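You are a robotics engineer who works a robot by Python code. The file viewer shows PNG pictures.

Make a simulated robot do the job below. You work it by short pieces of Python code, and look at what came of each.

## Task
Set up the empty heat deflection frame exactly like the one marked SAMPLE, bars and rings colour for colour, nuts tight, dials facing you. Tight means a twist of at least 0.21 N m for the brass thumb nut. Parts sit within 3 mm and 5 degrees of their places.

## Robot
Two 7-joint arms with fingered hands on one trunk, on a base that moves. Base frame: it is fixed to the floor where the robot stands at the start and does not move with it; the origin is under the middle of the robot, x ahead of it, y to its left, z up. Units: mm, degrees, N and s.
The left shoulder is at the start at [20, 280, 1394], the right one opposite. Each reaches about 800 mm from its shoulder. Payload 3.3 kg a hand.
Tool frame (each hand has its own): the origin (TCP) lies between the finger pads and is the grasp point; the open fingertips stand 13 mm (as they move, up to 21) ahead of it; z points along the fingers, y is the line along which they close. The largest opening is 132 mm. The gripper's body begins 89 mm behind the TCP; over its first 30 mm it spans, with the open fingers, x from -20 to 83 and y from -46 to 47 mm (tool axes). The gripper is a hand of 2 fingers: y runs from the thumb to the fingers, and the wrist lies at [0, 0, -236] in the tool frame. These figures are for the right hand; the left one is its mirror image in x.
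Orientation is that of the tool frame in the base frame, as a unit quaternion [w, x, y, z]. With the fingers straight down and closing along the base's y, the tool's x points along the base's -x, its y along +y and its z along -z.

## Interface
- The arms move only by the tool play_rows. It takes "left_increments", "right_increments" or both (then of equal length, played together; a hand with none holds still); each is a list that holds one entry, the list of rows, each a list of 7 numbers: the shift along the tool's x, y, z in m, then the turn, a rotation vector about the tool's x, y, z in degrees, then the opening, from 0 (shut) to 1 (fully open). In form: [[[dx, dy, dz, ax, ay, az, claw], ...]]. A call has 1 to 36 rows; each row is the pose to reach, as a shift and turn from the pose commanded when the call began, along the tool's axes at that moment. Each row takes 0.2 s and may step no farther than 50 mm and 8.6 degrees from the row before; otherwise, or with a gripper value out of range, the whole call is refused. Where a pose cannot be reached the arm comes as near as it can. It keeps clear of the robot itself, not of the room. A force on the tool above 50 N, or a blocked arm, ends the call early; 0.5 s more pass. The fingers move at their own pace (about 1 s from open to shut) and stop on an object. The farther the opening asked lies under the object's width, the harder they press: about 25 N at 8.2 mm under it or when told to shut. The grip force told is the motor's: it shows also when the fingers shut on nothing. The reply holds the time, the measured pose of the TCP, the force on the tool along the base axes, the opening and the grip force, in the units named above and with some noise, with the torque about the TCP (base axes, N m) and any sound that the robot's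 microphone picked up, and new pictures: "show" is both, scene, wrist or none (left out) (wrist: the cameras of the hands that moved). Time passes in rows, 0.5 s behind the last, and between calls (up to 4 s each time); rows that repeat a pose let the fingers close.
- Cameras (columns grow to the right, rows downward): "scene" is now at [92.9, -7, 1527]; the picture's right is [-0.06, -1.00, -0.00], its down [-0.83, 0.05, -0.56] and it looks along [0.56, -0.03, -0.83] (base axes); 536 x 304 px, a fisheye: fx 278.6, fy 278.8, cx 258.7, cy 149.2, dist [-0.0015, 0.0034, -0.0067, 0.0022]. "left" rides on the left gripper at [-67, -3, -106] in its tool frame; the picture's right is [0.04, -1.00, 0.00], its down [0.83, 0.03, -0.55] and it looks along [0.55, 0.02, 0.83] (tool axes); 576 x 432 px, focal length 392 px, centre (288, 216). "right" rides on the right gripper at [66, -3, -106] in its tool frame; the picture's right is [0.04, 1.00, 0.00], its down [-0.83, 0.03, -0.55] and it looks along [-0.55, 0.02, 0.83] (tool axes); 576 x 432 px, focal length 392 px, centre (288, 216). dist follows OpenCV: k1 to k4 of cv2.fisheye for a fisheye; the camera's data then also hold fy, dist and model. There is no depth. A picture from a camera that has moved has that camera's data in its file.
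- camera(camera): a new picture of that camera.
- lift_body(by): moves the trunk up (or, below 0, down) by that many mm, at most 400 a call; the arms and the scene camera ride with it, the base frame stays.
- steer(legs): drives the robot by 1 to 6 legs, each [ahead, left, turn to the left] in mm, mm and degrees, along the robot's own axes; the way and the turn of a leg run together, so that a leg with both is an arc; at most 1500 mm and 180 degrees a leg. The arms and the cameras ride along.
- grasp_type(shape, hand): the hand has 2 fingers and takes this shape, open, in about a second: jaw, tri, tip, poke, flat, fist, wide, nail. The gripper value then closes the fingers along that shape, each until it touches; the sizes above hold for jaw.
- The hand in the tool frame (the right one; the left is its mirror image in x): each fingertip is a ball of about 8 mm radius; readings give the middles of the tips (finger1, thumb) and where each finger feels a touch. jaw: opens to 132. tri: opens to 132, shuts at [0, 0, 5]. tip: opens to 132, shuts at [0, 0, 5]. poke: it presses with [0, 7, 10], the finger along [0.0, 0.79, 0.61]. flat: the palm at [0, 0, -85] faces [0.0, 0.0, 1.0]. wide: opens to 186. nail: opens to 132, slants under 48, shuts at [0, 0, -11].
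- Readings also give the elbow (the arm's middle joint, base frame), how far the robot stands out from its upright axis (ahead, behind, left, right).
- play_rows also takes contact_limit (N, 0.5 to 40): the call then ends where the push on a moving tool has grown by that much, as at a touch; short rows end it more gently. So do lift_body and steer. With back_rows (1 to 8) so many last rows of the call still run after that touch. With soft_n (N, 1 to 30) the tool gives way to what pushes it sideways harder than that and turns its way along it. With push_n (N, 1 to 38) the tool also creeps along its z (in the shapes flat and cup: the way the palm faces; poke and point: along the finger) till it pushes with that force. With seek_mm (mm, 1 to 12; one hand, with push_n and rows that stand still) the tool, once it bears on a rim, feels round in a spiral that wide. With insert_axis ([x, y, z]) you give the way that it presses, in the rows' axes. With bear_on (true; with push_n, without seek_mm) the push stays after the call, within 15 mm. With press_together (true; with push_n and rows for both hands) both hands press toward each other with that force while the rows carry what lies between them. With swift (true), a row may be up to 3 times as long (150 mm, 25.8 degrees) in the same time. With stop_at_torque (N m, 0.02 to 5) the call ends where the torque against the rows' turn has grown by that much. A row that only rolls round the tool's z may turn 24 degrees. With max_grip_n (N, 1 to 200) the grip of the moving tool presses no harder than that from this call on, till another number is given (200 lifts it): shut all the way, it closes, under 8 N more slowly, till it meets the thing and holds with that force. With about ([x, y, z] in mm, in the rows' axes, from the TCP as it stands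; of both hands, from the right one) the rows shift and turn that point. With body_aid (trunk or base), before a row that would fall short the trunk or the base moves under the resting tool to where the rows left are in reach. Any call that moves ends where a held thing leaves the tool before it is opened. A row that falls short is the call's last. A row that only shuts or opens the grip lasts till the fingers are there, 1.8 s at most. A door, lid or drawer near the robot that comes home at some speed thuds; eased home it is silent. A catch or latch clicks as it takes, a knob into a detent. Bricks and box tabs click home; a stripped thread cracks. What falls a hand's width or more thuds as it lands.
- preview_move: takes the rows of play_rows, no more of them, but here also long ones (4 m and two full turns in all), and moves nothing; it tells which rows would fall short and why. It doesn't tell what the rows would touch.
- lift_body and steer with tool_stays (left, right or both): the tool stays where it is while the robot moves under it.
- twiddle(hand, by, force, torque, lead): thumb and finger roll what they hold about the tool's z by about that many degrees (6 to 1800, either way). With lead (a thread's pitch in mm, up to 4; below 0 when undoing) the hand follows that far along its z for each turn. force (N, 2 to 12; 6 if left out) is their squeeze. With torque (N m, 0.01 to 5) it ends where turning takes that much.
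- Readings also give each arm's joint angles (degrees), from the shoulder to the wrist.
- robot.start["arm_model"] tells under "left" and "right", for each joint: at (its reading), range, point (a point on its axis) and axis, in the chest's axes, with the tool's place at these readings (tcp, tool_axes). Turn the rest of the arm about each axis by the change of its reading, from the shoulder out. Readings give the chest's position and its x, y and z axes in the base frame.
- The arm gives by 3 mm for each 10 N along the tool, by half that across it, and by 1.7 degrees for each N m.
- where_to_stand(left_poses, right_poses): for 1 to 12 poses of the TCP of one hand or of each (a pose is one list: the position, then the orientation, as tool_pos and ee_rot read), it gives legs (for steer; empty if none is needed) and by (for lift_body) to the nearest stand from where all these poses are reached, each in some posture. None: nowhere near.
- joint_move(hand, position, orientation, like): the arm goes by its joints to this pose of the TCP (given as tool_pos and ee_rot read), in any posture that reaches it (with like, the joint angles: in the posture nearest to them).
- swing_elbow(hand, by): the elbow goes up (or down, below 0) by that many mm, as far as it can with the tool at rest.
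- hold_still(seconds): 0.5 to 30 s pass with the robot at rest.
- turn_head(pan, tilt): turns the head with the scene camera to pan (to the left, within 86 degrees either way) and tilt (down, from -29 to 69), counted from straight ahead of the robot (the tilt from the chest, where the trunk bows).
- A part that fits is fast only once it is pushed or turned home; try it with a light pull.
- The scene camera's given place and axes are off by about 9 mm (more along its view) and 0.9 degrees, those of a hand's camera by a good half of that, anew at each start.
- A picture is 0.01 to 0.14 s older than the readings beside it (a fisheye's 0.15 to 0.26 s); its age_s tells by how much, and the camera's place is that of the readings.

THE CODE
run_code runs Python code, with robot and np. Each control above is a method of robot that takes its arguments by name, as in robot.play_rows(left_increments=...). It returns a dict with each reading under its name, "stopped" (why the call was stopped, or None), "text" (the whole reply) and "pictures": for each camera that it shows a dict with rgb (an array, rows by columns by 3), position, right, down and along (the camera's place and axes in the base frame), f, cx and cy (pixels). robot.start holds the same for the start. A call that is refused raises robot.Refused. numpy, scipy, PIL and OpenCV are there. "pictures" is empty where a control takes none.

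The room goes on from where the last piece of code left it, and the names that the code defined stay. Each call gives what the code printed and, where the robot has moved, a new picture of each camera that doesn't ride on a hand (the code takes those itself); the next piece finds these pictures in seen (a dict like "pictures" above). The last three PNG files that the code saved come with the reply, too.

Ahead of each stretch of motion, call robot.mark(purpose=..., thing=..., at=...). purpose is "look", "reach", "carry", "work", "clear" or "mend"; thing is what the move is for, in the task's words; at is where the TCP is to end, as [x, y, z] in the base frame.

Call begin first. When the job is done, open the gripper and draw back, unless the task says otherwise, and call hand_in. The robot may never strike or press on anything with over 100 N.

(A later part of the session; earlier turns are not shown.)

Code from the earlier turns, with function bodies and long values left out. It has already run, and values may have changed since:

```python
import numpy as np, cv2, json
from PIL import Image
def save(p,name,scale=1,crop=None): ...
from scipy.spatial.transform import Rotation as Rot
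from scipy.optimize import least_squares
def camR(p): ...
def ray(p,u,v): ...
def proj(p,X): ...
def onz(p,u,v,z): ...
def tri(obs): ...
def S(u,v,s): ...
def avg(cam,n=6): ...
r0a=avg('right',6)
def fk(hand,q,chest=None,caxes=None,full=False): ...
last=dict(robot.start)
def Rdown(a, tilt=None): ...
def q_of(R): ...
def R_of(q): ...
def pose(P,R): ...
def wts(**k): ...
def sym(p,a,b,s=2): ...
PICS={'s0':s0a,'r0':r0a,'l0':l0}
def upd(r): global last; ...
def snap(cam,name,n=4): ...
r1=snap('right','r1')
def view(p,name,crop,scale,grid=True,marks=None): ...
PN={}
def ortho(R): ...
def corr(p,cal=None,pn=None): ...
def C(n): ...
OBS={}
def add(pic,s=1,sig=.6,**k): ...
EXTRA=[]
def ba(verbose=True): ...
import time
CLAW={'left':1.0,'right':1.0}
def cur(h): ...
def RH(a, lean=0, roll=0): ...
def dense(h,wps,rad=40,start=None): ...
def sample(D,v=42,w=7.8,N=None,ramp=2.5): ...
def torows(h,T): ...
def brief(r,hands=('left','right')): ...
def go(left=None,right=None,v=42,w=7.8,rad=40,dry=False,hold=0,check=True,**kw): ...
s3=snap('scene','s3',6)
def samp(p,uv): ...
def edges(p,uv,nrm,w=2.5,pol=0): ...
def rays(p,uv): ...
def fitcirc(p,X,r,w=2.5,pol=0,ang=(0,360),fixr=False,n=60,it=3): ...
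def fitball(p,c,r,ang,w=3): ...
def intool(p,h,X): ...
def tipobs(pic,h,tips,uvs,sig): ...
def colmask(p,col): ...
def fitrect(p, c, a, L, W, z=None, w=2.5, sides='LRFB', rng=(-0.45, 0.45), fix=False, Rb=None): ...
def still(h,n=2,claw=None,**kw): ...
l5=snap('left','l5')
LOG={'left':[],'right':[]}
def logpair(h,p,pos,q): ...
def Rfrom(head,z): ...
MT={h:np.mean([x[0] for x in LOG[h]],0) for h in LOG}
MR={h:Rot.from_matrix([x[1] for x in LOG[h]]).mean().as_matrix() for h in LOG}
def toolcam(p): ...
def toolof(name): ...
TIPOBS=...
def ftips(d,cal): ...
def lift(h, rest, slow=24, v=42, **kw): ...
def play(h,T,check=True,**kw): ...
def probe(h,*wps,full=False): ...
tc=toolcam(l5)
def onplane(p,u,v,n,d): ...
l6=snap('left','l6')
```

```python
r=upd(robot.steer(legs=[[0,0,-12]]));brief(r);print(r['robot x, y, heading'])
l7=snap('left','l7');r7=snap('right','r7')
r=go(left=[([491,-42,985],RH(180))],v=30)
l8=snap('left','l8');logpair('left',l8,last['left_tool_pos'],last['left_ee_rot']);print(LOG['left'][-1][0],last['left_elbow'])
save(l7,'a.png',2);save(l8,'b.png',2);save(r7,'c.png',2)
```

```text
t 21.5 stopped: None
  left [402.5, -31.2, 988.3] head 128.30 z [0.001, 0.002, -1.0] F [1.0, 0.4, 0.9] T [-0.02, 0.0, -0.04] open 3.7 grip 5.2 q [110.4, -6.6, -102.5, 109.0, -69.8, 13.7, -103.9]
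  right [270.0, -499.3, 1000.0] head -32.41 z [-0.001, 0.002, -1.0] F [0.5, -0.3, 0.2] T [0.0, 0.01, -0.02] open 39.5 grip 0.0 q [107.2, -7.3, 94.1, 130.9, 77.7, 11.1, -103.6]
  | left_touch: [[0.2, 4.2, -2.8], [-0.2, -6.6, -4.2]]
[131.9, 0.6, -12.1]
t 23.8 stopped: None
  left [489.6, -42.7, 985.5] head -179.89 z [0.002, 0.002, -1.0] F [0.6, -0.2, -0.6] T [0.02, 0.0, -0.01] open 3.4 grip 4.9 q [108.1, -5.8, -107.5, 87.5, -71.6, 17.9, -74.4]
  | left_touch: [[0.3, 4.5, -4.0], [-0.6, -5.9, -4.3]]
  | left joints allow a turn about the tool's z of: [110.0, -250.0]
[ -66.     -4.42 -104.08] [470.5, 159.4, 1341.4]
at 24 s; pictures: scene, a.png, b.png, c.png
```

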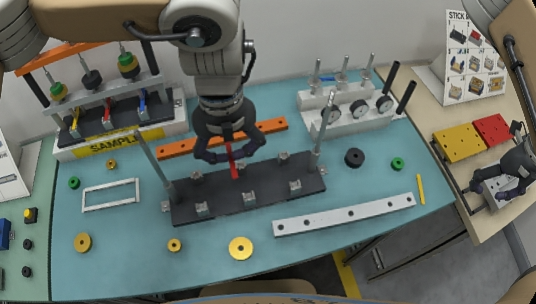

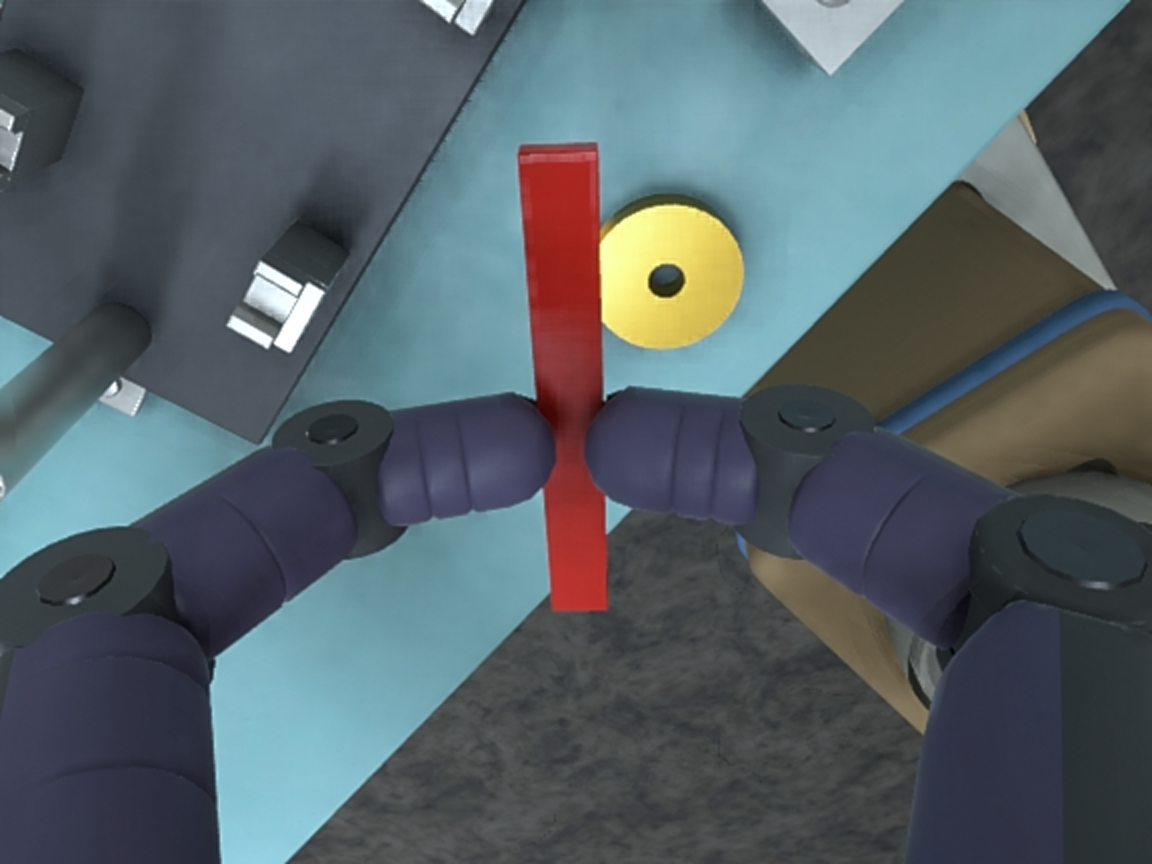

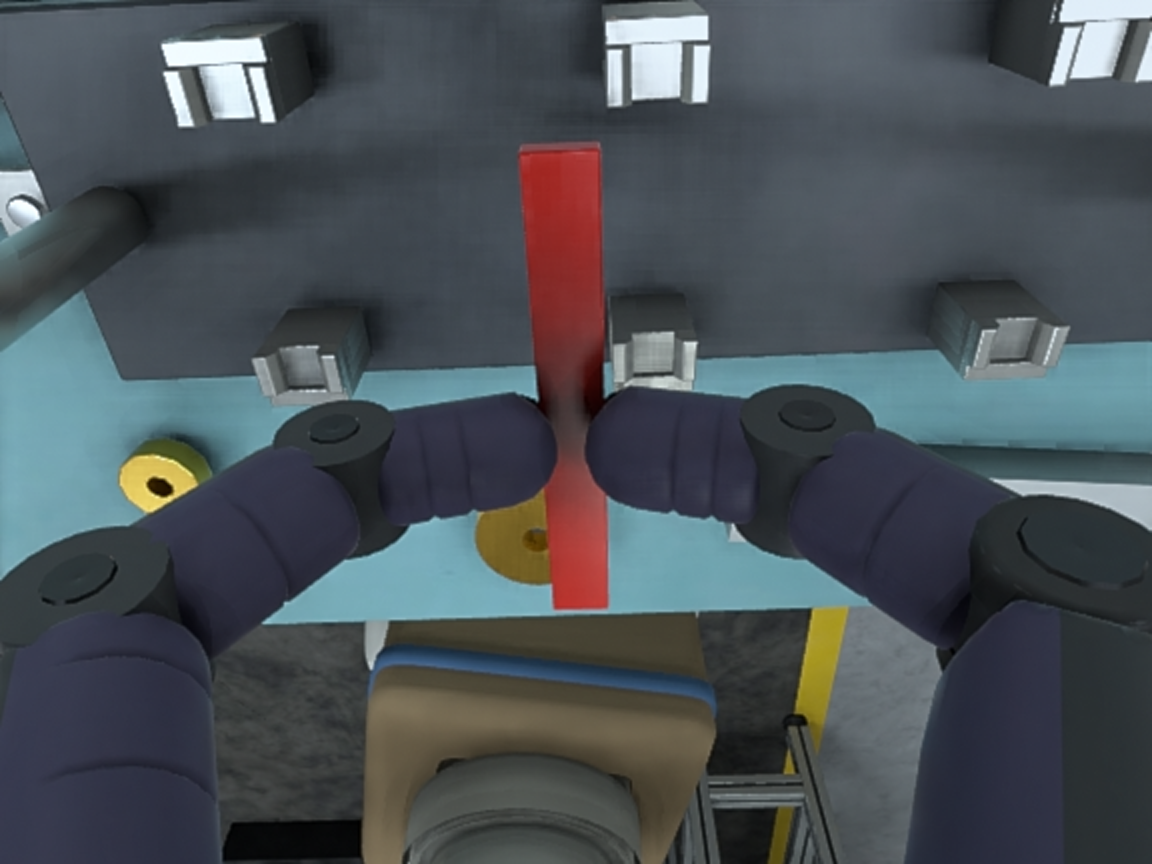

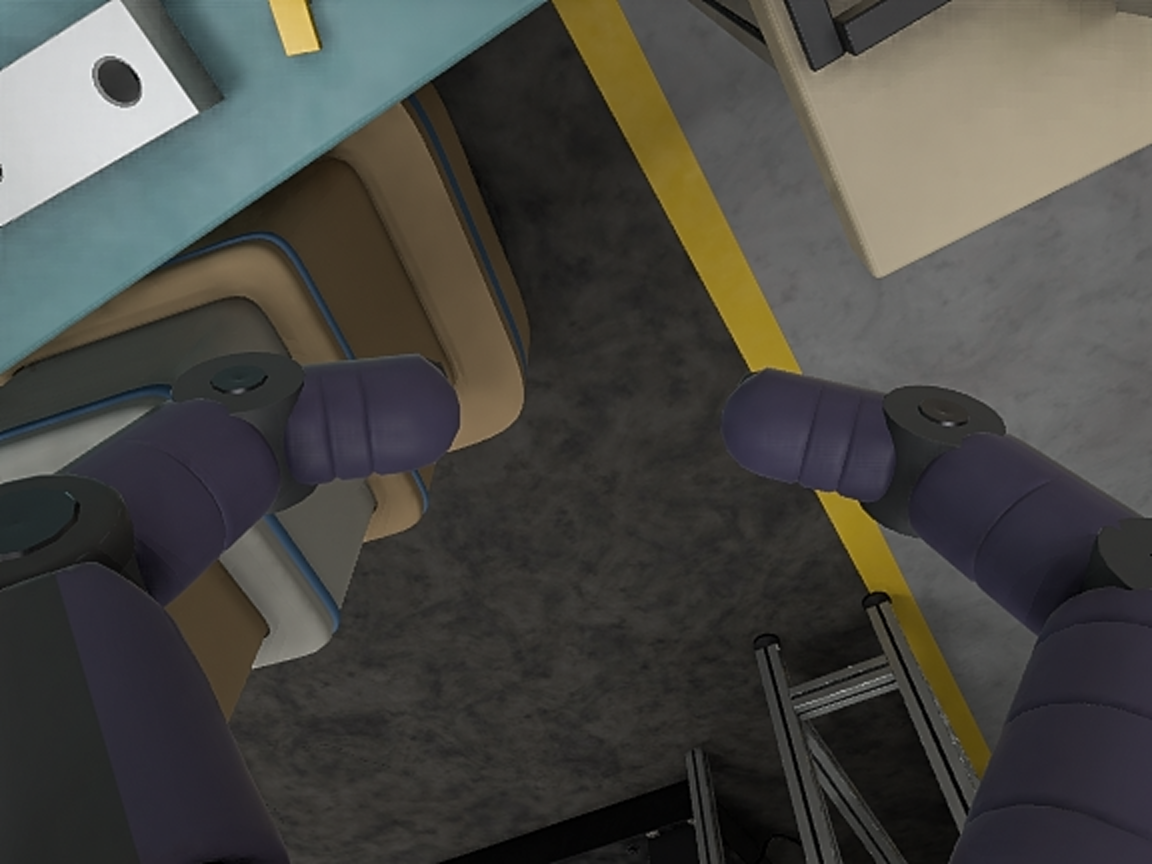

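```python
view(l8,'a.png',(70,0,370,75),5)
view(l8,'b.png',(115,135,365,210),6)
im1=l6['rgb'][0:90,160:250];im2=l7['rgb'][100:190,100:190]
view(l6,'c1.png',(160,0,250,90),7);view(l7,'c2.png',(100,100,190,190),7)
Image.fromarray(np.hstack([np.array(Image.open('c1.png')),np.array(Image.open('c2.png'))])).save('c.png')
import os;os.remove('c1.png');os.remove('c2.png')
```

```text
at 24 s; pictures: a.png, b.png, c.png
```

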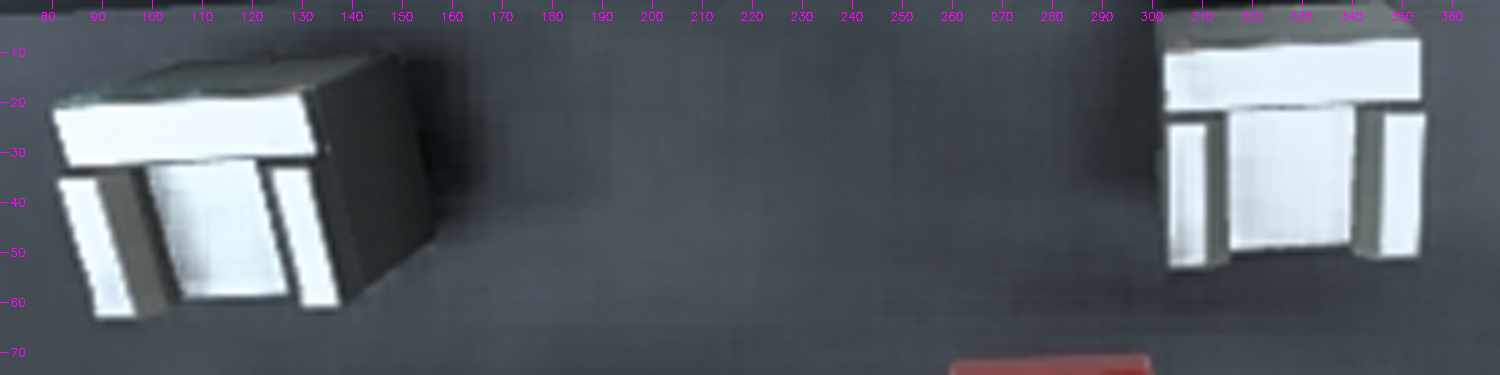

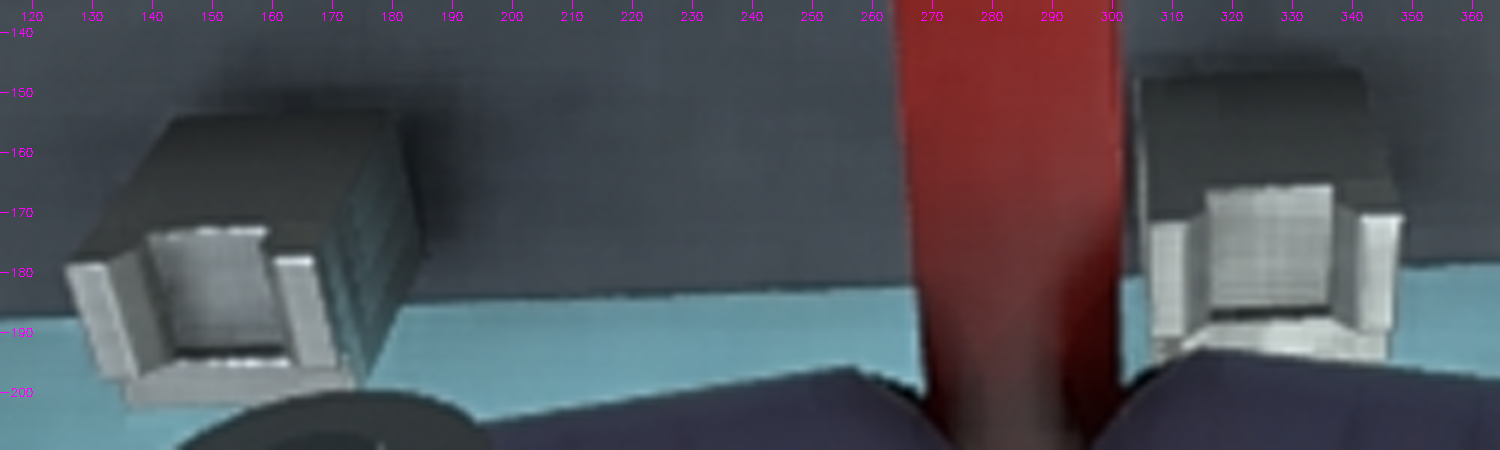

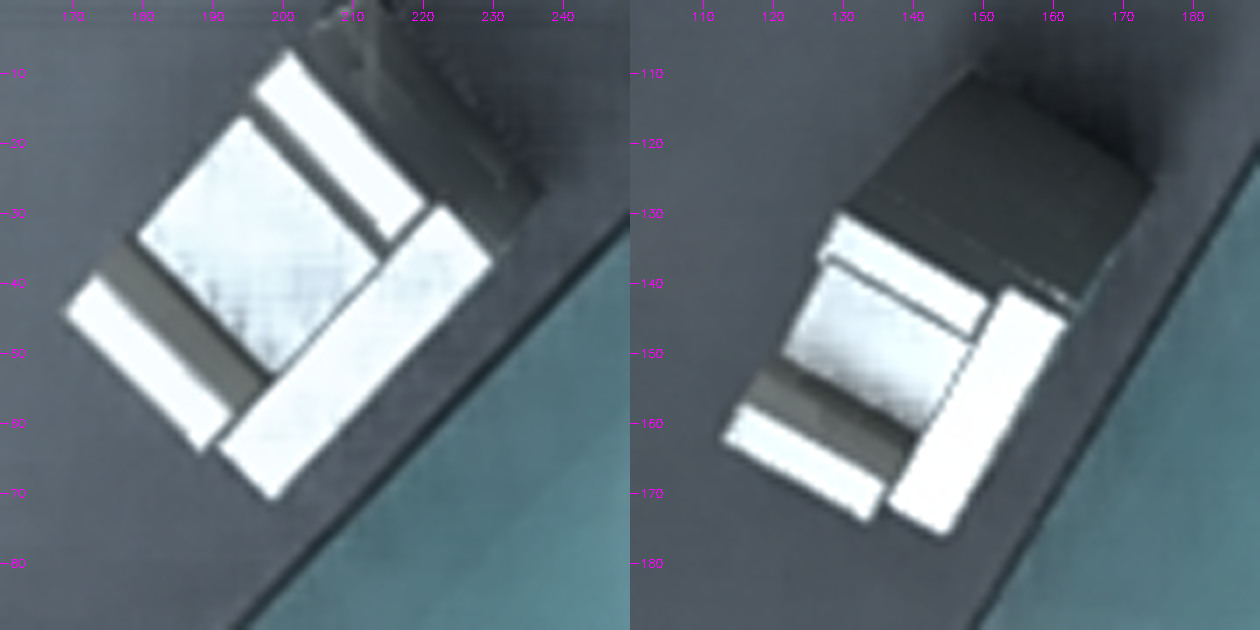

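```python
def Z(x,y,crop,s): return (crop[0]+(x+.5)/s-.5,crop[1]+(y+.5)/s-.5)
def addz(pic,crop,s,sig=.5,**k):
    for n,(x,y) in k.items(): OBS[(n,pic)]=(*Z(x,y,crop,s),sig)
addz('l6',(160,0),7,F1fl=(137,236),F1fr=(243,115),F1wl=(64,313),F1wr=(290,47),F1el=(272,500),F1er=(493,261))
addz('l7',(100,100),7,F1fl=(150,355),F1wl=(92,438),F1wr=(210,211),F1el=(317,537),F1er=(438,323))
addz('l8',(115,135),6,F1fl=(148,236),F1fr=(266,227),F1wl=(66,264),F1wr=(315,255),F1el=(128,408),F2wl=(1150,221),F2wr=(1404,213))
addz('l1',(170,0),6,F1wl=(611,245),F1wr=(734,242),F1el=(618,343),F1er=(734,337),plFL=(334,352),svFL=(1277,664),F2wl=(1126,221),F2wr=(1251,218))
add('l6',2,plFL=(301,269),nutF=(404,368),yelM=(802,168));add('l7',2,plFL=(260,443),yelM=(666,280),svFL=(831,73));add('l8',2,plFL=(122,379),nutF=(159,486),svFL=(729,540))
add('r7',2,sv5=(117,82),yelA=(303,52))
add('l4',2,redA=(579,577),redB=(561,134));add('l5',2,redA=(581.5,615),redB=(558,153))
import inspect
src_ba=None
def zfix(d,cal): return np.array([(d['redA'][2]-864)/.7,(d['redB'][2]-864)/.7,(d['yelA'][2]-864)/.7,(d['cornL'][2]-860)/.7,(d['cornR'][2]-860)/.7])
EXTRA[:]=[ftips,zfix]
t=time.time();ba();print(time.time()-t)
print({k:np.round(v,2).tolist() for k,v in PN.items() if k[0]!='s'})
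```

```text
cost 125.0 dof 295
scene [ 3.68 -4.06  1.11  0.06 -0.79 -0.62] +- [1.79 2.34 1.12 0.21 0.15 0.09]
left [ 1.18 -1.3   0.93 -0.6   0.11  0.2 ] +- [0.31 0.43 0.61 0.08 0.08 0.09]
right [-2.83  4.84 -2.88 -0.11  0.27  0.13] +- [0.48 0.74 0.82 0.11 0.08 0.11]
F1el [443.7   41.22 903.46] +- [0.36 0.39 0.87]
F1er [443.94  19.49 903.49] +- [0.35 0.44 1.12]
F1fl [460.26  35.77 901.24] +- [0.35 0.39 0.88]
F1fr [460.28  25.5  900.34] +- [0.38 0.38 0.97]
F1wl [460.45  41.35 906.27] +- [0.35 0.37 0.84]
F1wr [460.57  19.19 906.68] +- [0.35 0.34 0.82]
F2wl [461.25 -53.47 906.93] +- [0.87 0.42 1.89]
F2wr [461.13 -75.45 907.  ] +- [0.9  0.52 1.95]
blackB [712.99 -90.03 880.03] +- [2.12 1.   2.25]
blackR [ 497.2  -324.84  878.76] +- [1.05 0.7  1.63]
cornL [308.62 423.39 859.99] +- [0.84 1.08 0.68]
cornR [ 315.32 -552.54  860.32] +- [0.53 0.44 0.62]
dial1 [ 571.35 -283.48  943.06] +- [1.88 1.09 2.18]
dial2 [ 572.03 -358.3   943.92] +- [1.41 0.78 1.73]
dial3 [ 574.78 -432.75  942.29] +- [1.54 0.78 1.89]
greenL [595.47 354.95 874.33] +- [ 8.69  7.88 14.  ]
greenR [ 453.34 -428.78  872.86] +- [1.02 0.67 1.76]
nutB [617.77 241.71 882.88] +- [ 7.6   4.73 11.07]
nutF [395.85 101.99 875.31] +- [0.49 0.57 1.02]
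or1 [623.23 107.61 878.75] +- [10.25  3.21 15.38]
or2 [627.15  56.06 876.37] +- [10.18  1.9  14.07]
or3 [627.03 -38.48 881.94] +- [ 8.19  1.09 11.66]
or4 [ 634.36 -133.67  875.67] +- [1.53 0.9  1.83]
or5 [ 637.49 -185.11  875.36] +- [1.52 0.87 1.84]
plFL [437.85  99.78 874.1 ] +- [0.42 0.6  1.08]
postL [ 489.99   82.72 1114.9 ] +- [0.52 0.56 1.55]
redA [371.74 234.97 864.54] +- [0.43 0.51 0.55]
redB [419.26 171.25 863.63] +- [0.34 0.38 0.66]
rod1 [ 680.59 -281.44 1018.22] +- [1.56 0.87 1.55]
rod2 [ 681.66 -356.33 1017.52] +- [1.64 0.87 1.62]
rod3 [ 682.55 -431.43 1017.87] +- [1.77 0.9  1.72]
sdial1 [ 724.12  321.56 1183.01] +- [7.32 4.68 4.59]
sdial2 [ 723.23  226.48 1183.82] +- [7.16 3.36 4.43]
slB [ 684.04 -526.75  979.6 ] +- [2.02 1.06 2.03]
slF [ 603.32 -527.05  979.95] +- [1.67 0.91 1.87]
sv1 [ 382.53 -110.12  880.2 ] +- [0.67 0.76 1.91]
sv2 [ 378.03 -162.19  880.35] +- [0.62 0.6  1.15]
sv3 [ 369.73 -256.57  880.04] +- [0.51 0.5  0.9 ]
sv4 [ 361.59 -350.91  880.22] +- [0.44 0.47 0.96]
sv5 [ 356.99 -402.53  879.69] +- [0.38 0.39 0.86]
svFL [368.07 -94.32 880.37] +- [0.73 0.46 1.41]
tabR [ 489.89 -241.    865.86] +- [1.02 0.74 1.6 ]
yelA [ 337.73 -445.71  863.93] +- [0.37 0.35 0.59]
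yelB [ 411.47 -473.53  865.61] +- [1.04 0.67 2.  ]
yelL [434.97 320.62 872.53] +- [0.48 1.27 2.01]
yelM [363.34 -26.02 872.42] +- [0.48 0.41 1.11]
13.732020616531372
{'l0': [0.0, -0.02, 0.0, -0.01, -0.0, -0.0], 'l1': [-0.18, -0.21, 0.08, -0.03, 0.1, 0.02], 'r0': [0.1, -0.01, -0.04, -0.01, -0.0, -0.03], 'r1': [-0.13, -0.01, 0.15, 0.01, 0.01, 0.01], 'l2': [0.09, 0.03, -0.0, 0.01, -0.03, -0.02], 'l3': [0.08, -0.27, -0.08, -0.05, -0.01, 0.01], 'r2': [-0.1, -0.12, 0.01, -0.04, 0.04, 0.03], 'r3': [0.07, 0.06, -0.1, 0.02, -0.02, -0.01], 'l4': [0.09, -0.11, -0.04, 0.0, -0.0, 0.02], 'l5': [-0.1, 0.13, -0.02, -0.01, -0.01, -0.01], 'l6': [-0.14, 0.14, -0.02, 0.02, 0.02, 0.01], 'l7': [-0.12, -0.04, 0.03, 0.01, 0.02, -0.02], 'l8': [0.27, 0.36, -0.06, 0.03, -0.04, -0.03], 'r7': [0.05, 0.08, 0.03, 0.02, -0.01, 0.0]}
at 24 s; pictures: none, as the robot has not moved
```

```python
p=C('l8');ZW=906.6
def bp(x,y,crop,s,z): return onz(p,*Z(x,y,crop,s),z)
a=((70,0),5);b=((115,135),6)
B1=[bp(95,317,*a,ZW),bp(340,306,*a,ZW)];B2=[bp(1169,267,*a,ZW),bp(1420,256,*a,ZW)]
F1=[bp(66,264,*b,ZW),bp(315,255,*b,ZW)];F2=[bp(1150,221,*b,ZW),bp(1404,213,*b,ZW)]
F3=[onz(p,*S(979,329,2),ZW),onz(p,*S(1070,326,2),ZW)];B3=[onz(p,*S(1049,84,2),ZW)]
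print('B1',B1,'B2',B2,'F1',F1,'F2',F2,'F3',F3,B3,sep='\n')
print('end wall inner top B',bp(70,166,*a,903.5),bp(317,154,*a,903.5),bp(1167,110,*a,903.5),bp(1421,100,*a,903.5))
print('end wall inner top F',bp(175,360,*b,903.5),bp(290,357,*b,903.5),bp(1210,321,*b,903.5),bp(1330,317,*b,903.5))
print('floor',bp(1229,250,*a,901),bp(1352,245,*a,901),bp(1206,191,*b,901),bp(1333,185,*b,901))
c1=np.mean(B1+F1,0);c2=np.mean(B2+F2,0);print(c1,c2,np.degrees(np.arctan2(*(c1-c2)[[0,1]])),np.mean(B2,0)-np.mean(F2,0),np.mean(B1,0)-np.mean(F1,0))
tc=toolcam(l8)
for z in(-6,-7,-8): print(z,fitrect(tc,[0,0,z],0,80,10,w=8))
print(toolof('l8'),toolof('l5')[0])
```

```text
B1
[array([518.58,  41.78, 906.6 ]), array([518.63,  19.88, 906.6 ])]
B2
[array([518.95, -53.21, 906.6 ]), array([518.98, -75.04, 906.6 ])]
F1
[array([460.55,  41.18, 906.6 ]), array([460.57,  19.22, 906.6 ])]
F2
[array([461.  , -53.64, 906.6 ]), array([460.9 , -75.54, 906.6 ])]
F3
[array([ 461.39, -147.43,  906.6 ]), array([ 461.33, -170.46,  906.6 ])]
[array([ 519.71, -148.06,  906.6 ])]
end wall inner top B [530.33  41.43 903.5 ] [530.42  19.85 903.5 ] [530.92 -53.36 903.5 ] [530.82 -74.92 903.5 ]
end wall inner top F [448.68  35.46 903.5 ] [448.58  24.89 903.5 ] [449.03 -59.   903.5 ] [449.02 -69.82 903.5 ]
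floor [519.02 -58.76 901.  ] [519.   -69.74 901.  ] [460.84 -58.8  901.  ] [460.99 -70.   901.  ]
[489.58  30.51 906.6 ] [489.96 -64.36 906.6 ] -0.22817267366040025 [58.01  0.47  0.  ] [58.05  0.63  0.  ]
-6 (array([-2.  , -1.11,  0.38, 80.27,  9.82]), 0.05, {'L': 32, 'R': 28, 'F': 10, 'B': 10})
-7 (array([-3.09, -1.14,  0.36, 80.3 ,  9.72]), 0.04, {'L': 32, 'R': 30, 'F': 10, 'B': 10})
-8 (array([ 0.01, -1.15,  0.38, 80.  ,  9.61]), 0.05, {'L': 31, 'R': 29, 'F': 0, 'B': 0})
(array([489.38, -43.67, 984.68]), array([[-1., -0.,  0.],
       [-0.,  1.,  0.],
       [-0.,  0., -1.]])) [395.22 205.29 858.01]
at 24 s; pictures: none, as the robot has not moved
```

```python
view(l5,'a1.png',(245,60,315,100),9);view(l8,'a2.png',(245,60,315,100),9);view(l5,'a3.png',(255,285,325,325),9);view(l8,'a4.png',(255,285,325,325),9)
def tile(names,out,cols=2):
    ims=[np.array(Image.open(n)) for n in names];H=max(i.shape[0] for i in ims);W=max(i.shape[1] for i in ims)
    rows=int(np.ceil(len(ims)/cols));o=np.zeros((H*rows,W*cols,3),np.uint8)
    for k,i in enumerate(ims): o[k//cols*H:k//cols*H+i.shape[0],k%cols*W:k%cols*W+i.shape[1]]=i
    for n in names: os.remove(n)
    Image.fromarray(o).save(out)
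tile(['a1.png','a2.png','a3.png','a4.png'],'a.png')
def vedge(p,u0,u1,v,w=3):
    uv=np.c_[np.linspace(u0,u1,12),np.full(12,v)];E,g=edges(p,uv,np.tile([0,1.],(12,1)),w);return np.median(E,0)
for n,(va,vb) in(('l5',(73.5,307)),('l8',(71,304))):
    A=vedge(PICS[n],268,292,va,2);B=vedge(PICS[n],281,300,vb);print(n,A,B)
    for z in(-6,-7): print('  ',z,onz(tc,*A,z+4),onz(tc,*B,z))
```

```text
l5 [280.    73.52] [290.5  307.33]
   -6 [-41.37  -1.44  -2.  ] [38.42 -0.94 -6.  ]
   -7 [-41.62  -1.47  -3.  ] [37.34 -0.98 -7.  ]
l8 [280.   70.7] [290.5  306.59]
   -6 [-42.05  -1.48  -2.  ] [38.04 -0.96 -6.  ]
   -7 [-42.3   -1.51  -3.  ] [36.96 -0.99 -7.  ]
at 24 s; pictures: a.png
```

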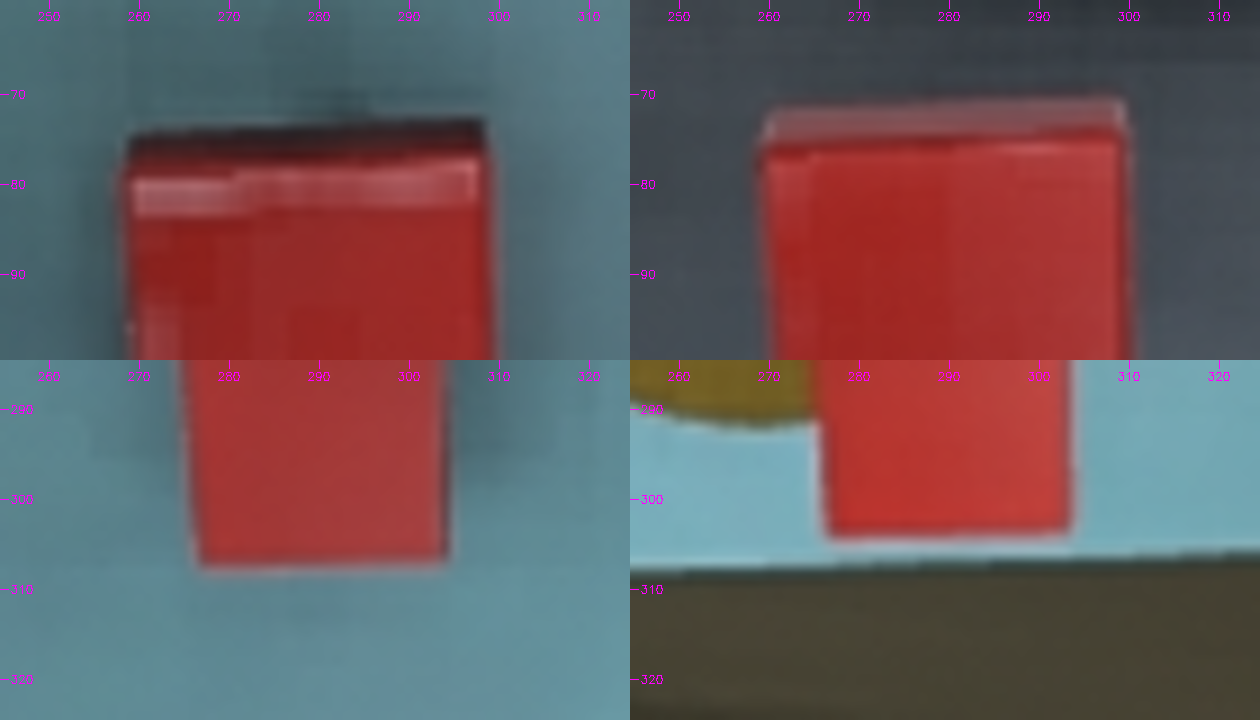

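```python
def setcur(name):
    P,R=toolof(name);h=PICS[name]['cam'];last[h+'_tool_pos']=list(P);last[h+'_ee_rot']=q_of(R)
setcur('l8')
robot.mark(purpose='carry',thing='red bar',at=[488,-63.3,900])
r=go(left=[([488,-63.25,945],RH(180.7)),([488,-63.25,911],RH(180.7))],v=22,rad=25)
l9=snap('left','l9');s9=snap('scene','s9');logpair('left',l9,last['left_tool_pos'],last['left_ee_rot']);print(toolof('l9')[0],last['left_elbow'])
def pocketpts(c,a=.35):
    e=np.array([np.cos(np.radians(a)),np.sin(np.radians(a)),0]);n=np.array([-e[1],e[0],0]);o=[]
    for s in(1,-1):
        for t in(1,-1): o+=[np.r_[c[:2],906.6]+s*29*e+t*10.95*n,np.r_[c[:2],903.5]+s*40.9*e+t*10.8*n,np.r_[c[:2],901]+s*29*e+t*5.5*n]
    return np.array(o)
ST2=np.array([489.93,-64.36]);ST1=np.array([489.55,30.55]);ST3=np.array([490.4,-159.3])
view(l9,'a.png',(180,40,400,340),4,marks=proj(C('l9'),pocketpts(ST2)));save(s9,'b.png',3)
```

```text
t 25.5 stopped: None
  left [488.5, -61.5, 911.5] head -179.31 z [-0.004, -0.002, -1.0] F [0.4, -0.7, 1.0] T [0.0, 0.0, -0.04] open 3.4 grip 4.9 q [98.4, -11.3, -114.0, 78.6, -66.1, 12.3, -76.5]
  | left_touch: [[0.5, 4.0, -3.7], [0.2, -6.8, -3.8]]
  | left joints allow a turn about the tool's z of: [90.0, -260.0]
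[488.21 -61.23 910.56] [469.4, 131.2, 1287.0]
at 26 s; pictures: scene, a.png, b.png
```

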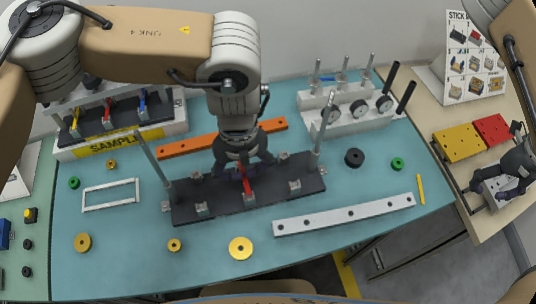

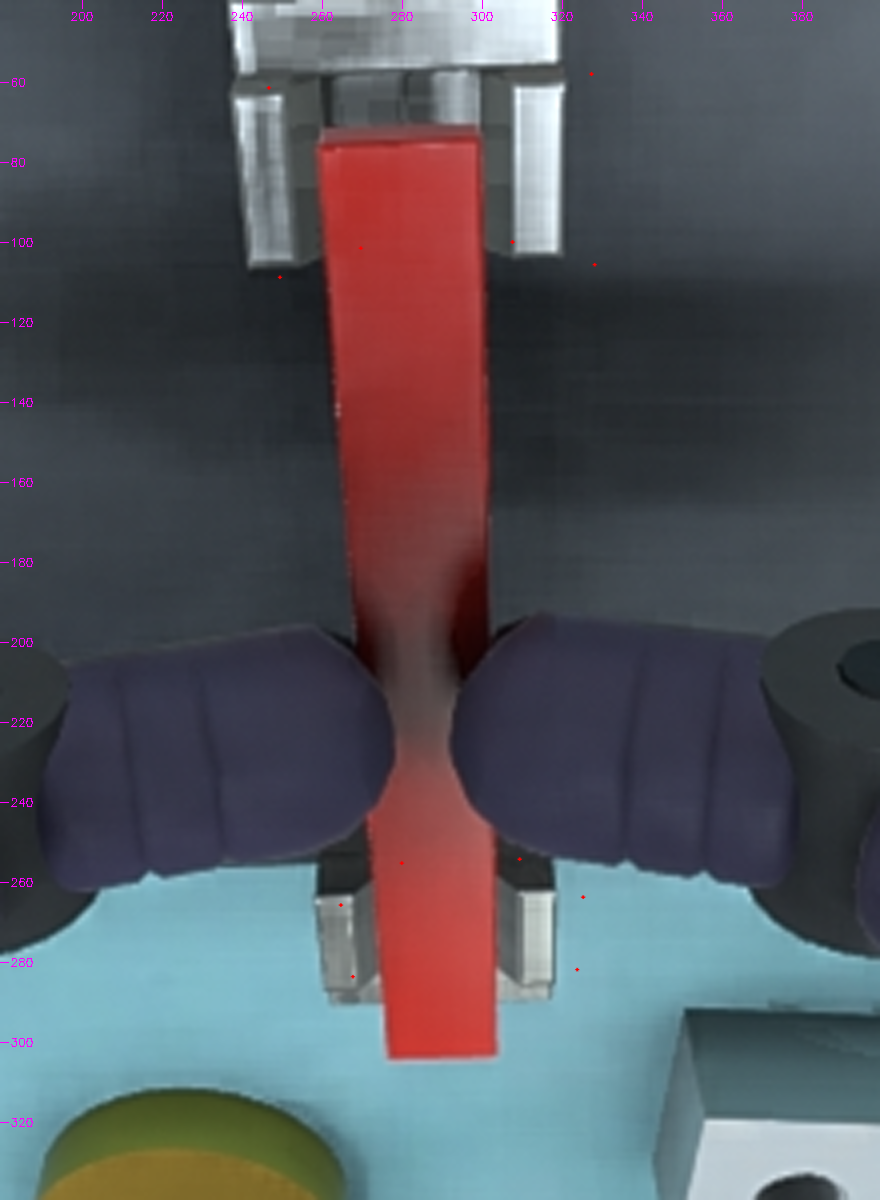

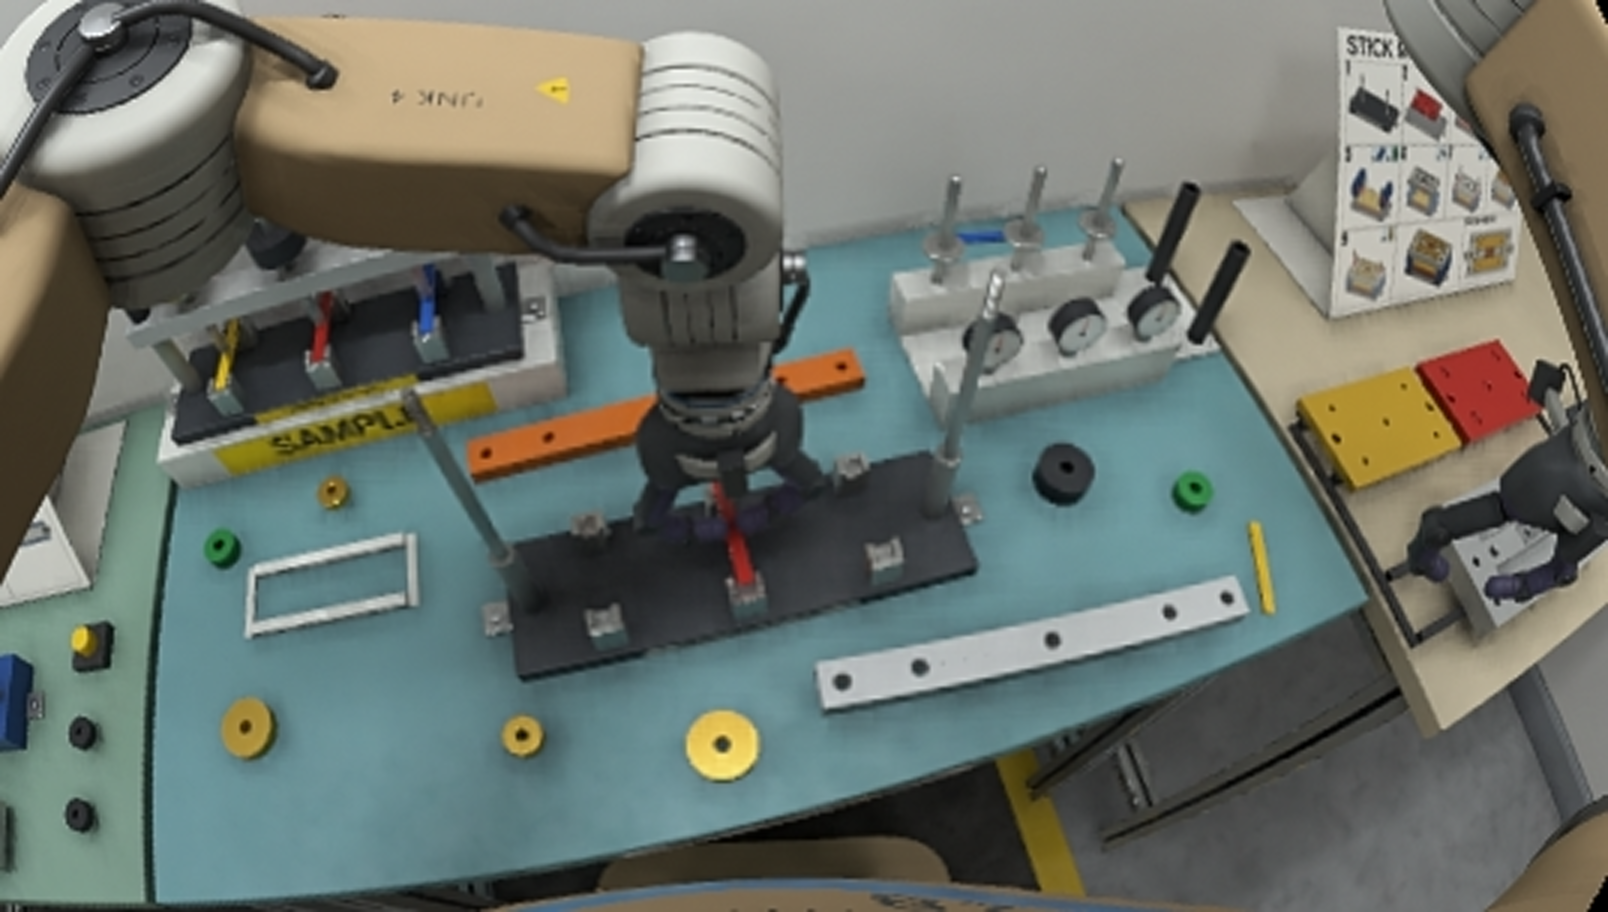

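```python
print(last['right_tool_pos'],last['robot x, y, heading'],last['chest position'])
def pnp(name,pts,prior=(1.5,.12),show=True):
    # correct this picture's pose from known points: pts=[(X,(u,v))]
    X=np.array([a for a,_ in pts],float);uv=np.array([b for _,b in pts],float)
    f=lambda x:np.r_[((np.atleast_2d(proj(corr(PICS[name],None,x),X))-uv)/.5).ravel(),x[:3]/prior[0],x[3:]/prior[1]]
    o=least_squares(f,np.zeros(6),loss='soft_l1',f_scale=2);PN[name]=o.x
    if show: print(name,'pose fix',o.x,'px res',np.round(o.fun[:-6]*.5,1))
def spt(c,s,t,kind,a=.35):
    e=np.array([np.cos(np.radians(a)),np.sin(np.radians(a)),0]);n=np.array([-e[1],e[0],0])
    l,w,z={'w':(29,10.95,906.6),'e':(40.9,10.8,903.5),'f':(29,5.5,901)}[kind];return np.r_[c[:2],z]+s*l*e+t*w*n
cz=((180,40),4)
pnp('l9',[(spt(ST2,1,1,'w'),Z(248,267,*cz)),(spt(ST2,1,-1,'w'),Z(562,254,*cz)),(spt(ST2,-1,1,'w'),Z(317,893,*cz)),(spt(ST2,-1,-1,'w'),Z(554,889,*cz))])
P,R=toolof('l9');print(P,np.degrees(np.arctan2(R[1,0],R[0,0])))
tc=toolcam(l9);print(fitrect(tc,[-1.9,-1.1,-5],.4,80,10,w=2))
print('bar centre',P+R@[-1.9,-1.13,-1])
view(l9,'a.png',(180,40,400,340),4,marks=proj(C('l9'),pocketpts(ST2)))
```

```text
[270.0, -499.8, 999.6] [131.9, 0.6, -12.1] [138.2, -4.0, 1262.9]
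l9 pose fix [-0.47 -2.25  0.89  0.01  0.    0.05] px res [ 0.  -0.  -0.2  0.1 -0.4  0.4  0.7 -0.5]
[487.74 -63.47 911.45] -179.45146289293987
(array([-1.87, -1.04,  0.36, 79.41,  9.89]), 0.05, {'L': 32, 'R': 32, 'F': 10, 'B': 10})
bar centre [489.65 -64.59 912.45]
at 26 s; pictures: a.png
```

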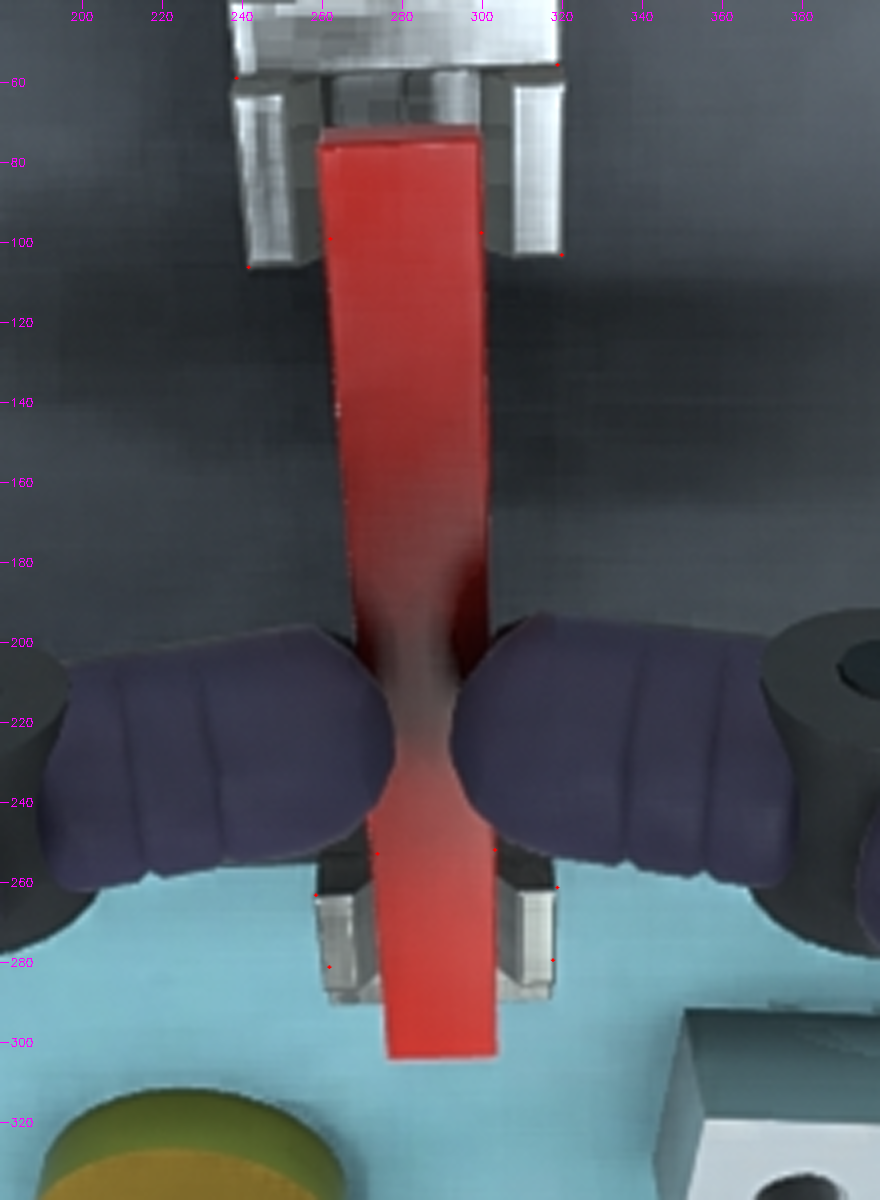

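```python
CMD={}
def cur(h):
    if h in CMD: return CMD[h][0].copy(),CMD[h][1].copy()
    return np.array(last[h+'_tool_pos'],float),R_of(last[h+'_ee_rot'])
def setcur(name): CMD[PICS[name]['cam']]=toolof(name)
def runrows(Ts,**kw):
    N=len(next(iter(Ts.values()))[0])
    for ix in np.array_split(np.arange(N),int(np.ceil(N/36))):
        r=upd(robot.play_rows(**{h+'_increments':[torows(h,tuple(a[ix] for a in T))] for h,T in Ts.items()},**kw))
        for h,T in Ts.items():
            CLAW[h]=float(T[2][ix[-1]])
            if r['stopped'] or any(k in kw for k in('push_n','soft_n','body_aid')) or 'short' in r['text']: CMD.pop(h,None)
            else: CMD[h]=(T[0][ix[-1]].copy(),T[1][ix[-1]].copy())
        if r['stopped']: break
    brief(r,tuple(Ts)); return r
def prev(Ts):
    N=len(next(iter(Ts.values()))[0]); k=np.unique(np.linspace(0,N-1,min(N,36)).round().astype(int))
    return robot.preview_move(**{h+'_increments':[torows(h,tuple(a[k] for a in T))] for h,T in Ts.items()})['text']
def play(h,T,check=True,dry=False,**kw): return playall({h:T},check,dry,**kw)
def playall(Ts,check=True,dry=False,**kw):
    if check or dry:
        t=prev(Ts); ok=t.startswith('every row is in reach')
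        if dry: print('rows',len(next(iter(Ts.values()))[0]),t.split('\n')[0] if ok else t); return Ts
        if not ok: print(t); raise RuntimeError('not in reach; nothing moved')
    return runrows(Ts,**kw)
def go(left=None,right=None,v=42,w=7.8,rad=40,hold=0,**kw):
    Ds={h:dense(h,wp,rad) for h,wp in(('left',left),('right',right)) if wp is not None}
    N=max(sample(D,v,w) for D in Ds.values())
    Ts={h:sample(D,v,w,N) for h,D in Ds.items()}
    if hold: Ts={h:tuple(np.concatenate([a,np.repeat(a[-1:],hold,0)]) for a in T) for h,T in Ts.items()}
    return playall(Ts,**kw)
def drive(legs,**kw):
    r=upd(robot.steer(legs=legs,**kw));CMD.clear();brief(r);print(r['robot x, y, heading'],r['chest position']);return r
def trunk(by,**kw):
    r=upd(robot.lift_body(by=by,**kw));CMD.clear();brief(r);print(r['chest position']);return r
def snapc(h,name,n=4):
    # hand picture; its pose is pulled toward the commanded one
    p=snap(h,name,n)
    if h in CMD:
        P,R=toolof(name);Pc,Rc=CMD[h];p['cmd']=(Pc.copy(),Rc.copy())
        print(name,'cam-derived minus commanded',P-Pc,np.degrees(Rot.from_matrix(R@Rc.T).as_rotvec()),'reading minus commanded',np.array(last[h+'_tool_pos'])-Pc)
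    return p
setcur('l9')
r=go(left=[([488.0,-63.3,899.6],cur('left')[1])],v=3.5,contact_limit=3)
l10=snapc('left','l10');view(l10,'a.png',(180,40,400,340),4)
```

```text
t 27.2 stopped: None
  left [488.8, -63.5, 899.1] head -179.31 z [-0.004, -0.0, -1.0] F [-0.5, 1.1, -1.0] T [0.02, 0.02, 0.02] open 3.4 grip 4.9 q [96.9, -11.7, -115.1, 77.6, -65.1, 11.4, -77.1]
  | left_touch: [[0.3, 3.8, -3.5], [0.3, -5.8, -4.4]]
  | left joints allow a turn about the tool's z of: [80.0, -260.0]
l10 cam-derived minus commanded [ 0.09  1.86 -0.5 ] [-0.16  0.12  0.08] reading minus commanded [ 0.8 -0.2 -0.5]
at 27 s; pictures: scene, a.png
```

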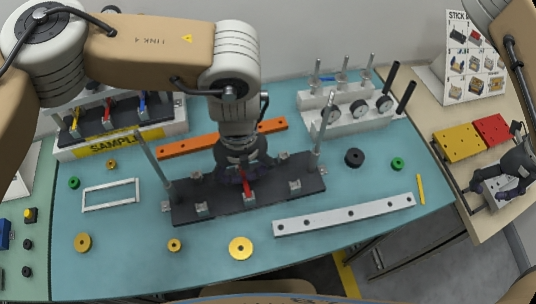

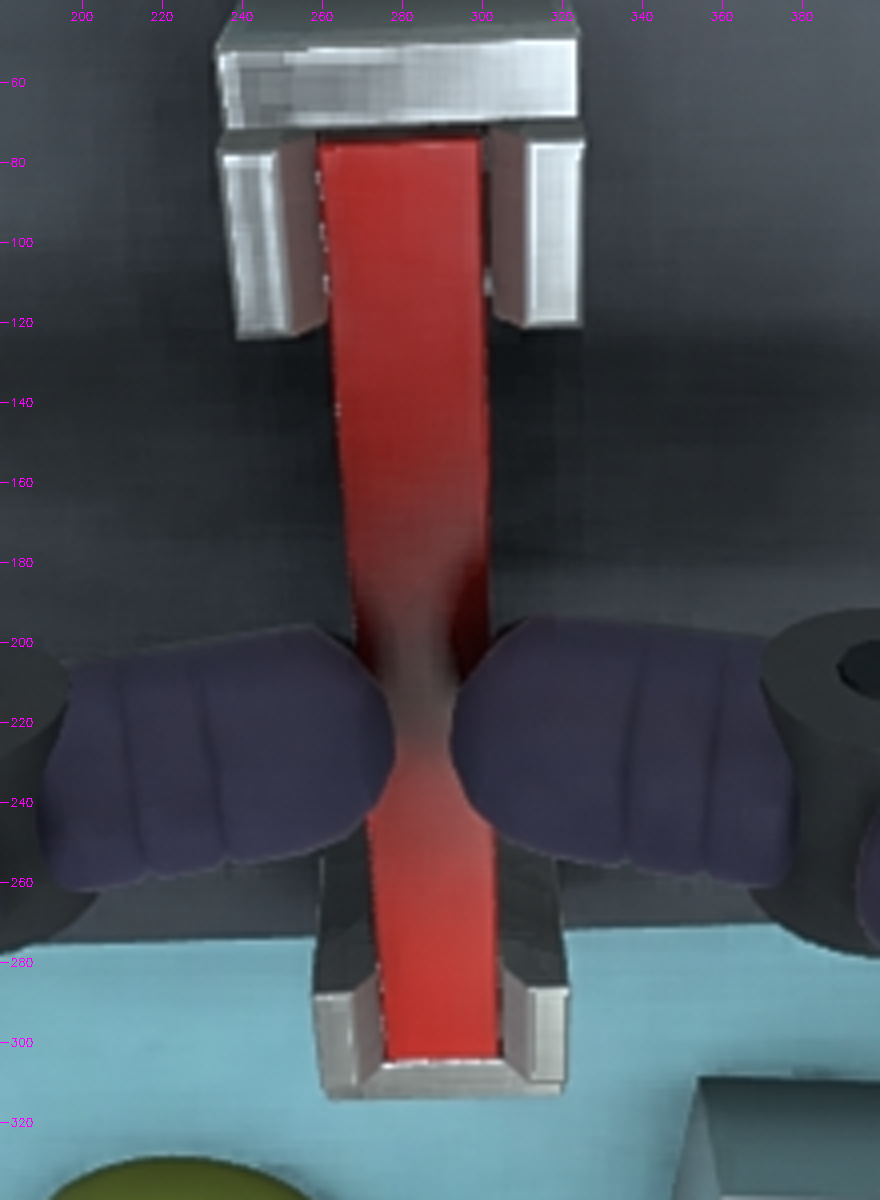

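```python
def enh(p,g=.55):
    q=dict(p);q['rgb']=(255*(p['rgb']/255.)**g).astype(np.uint8);return q
view(enh(r1),'a1.png',(215,20,275,180),6);view(enh(r1),'a2.png',(215,170,275,330),6);view(enh(r0a),'a3.png',(215,120,275,280),6);view(enh(r0a),'a4.png',(215,220,275,380),6)
tile(['a1.png','a2.png','a3.png','a4.png'],'a.png',4)
view(s3,'b.png',(330,60,480,160),9)
print(tri([(C('l1'),226.3,20),(C('s3'),205.3,171.8),(C('s1'),*S(645,598,3)),(C('s0'),*S(652,461,3))]))
print(tri([(C('l1'),*S(1063,12,2)),(C('s3'),357.5,165),(C('r0'),*S(948,557,2))]))
```

```text
(array([489.  ,  83.18, 944.85]), [0.5, 1.9, 1.5, 3.0])
(array([ 489.25, -210.33,  947.88]), [1.1, 0.9, 1.3])
at 27 s; pictures: a.png, b.png
```

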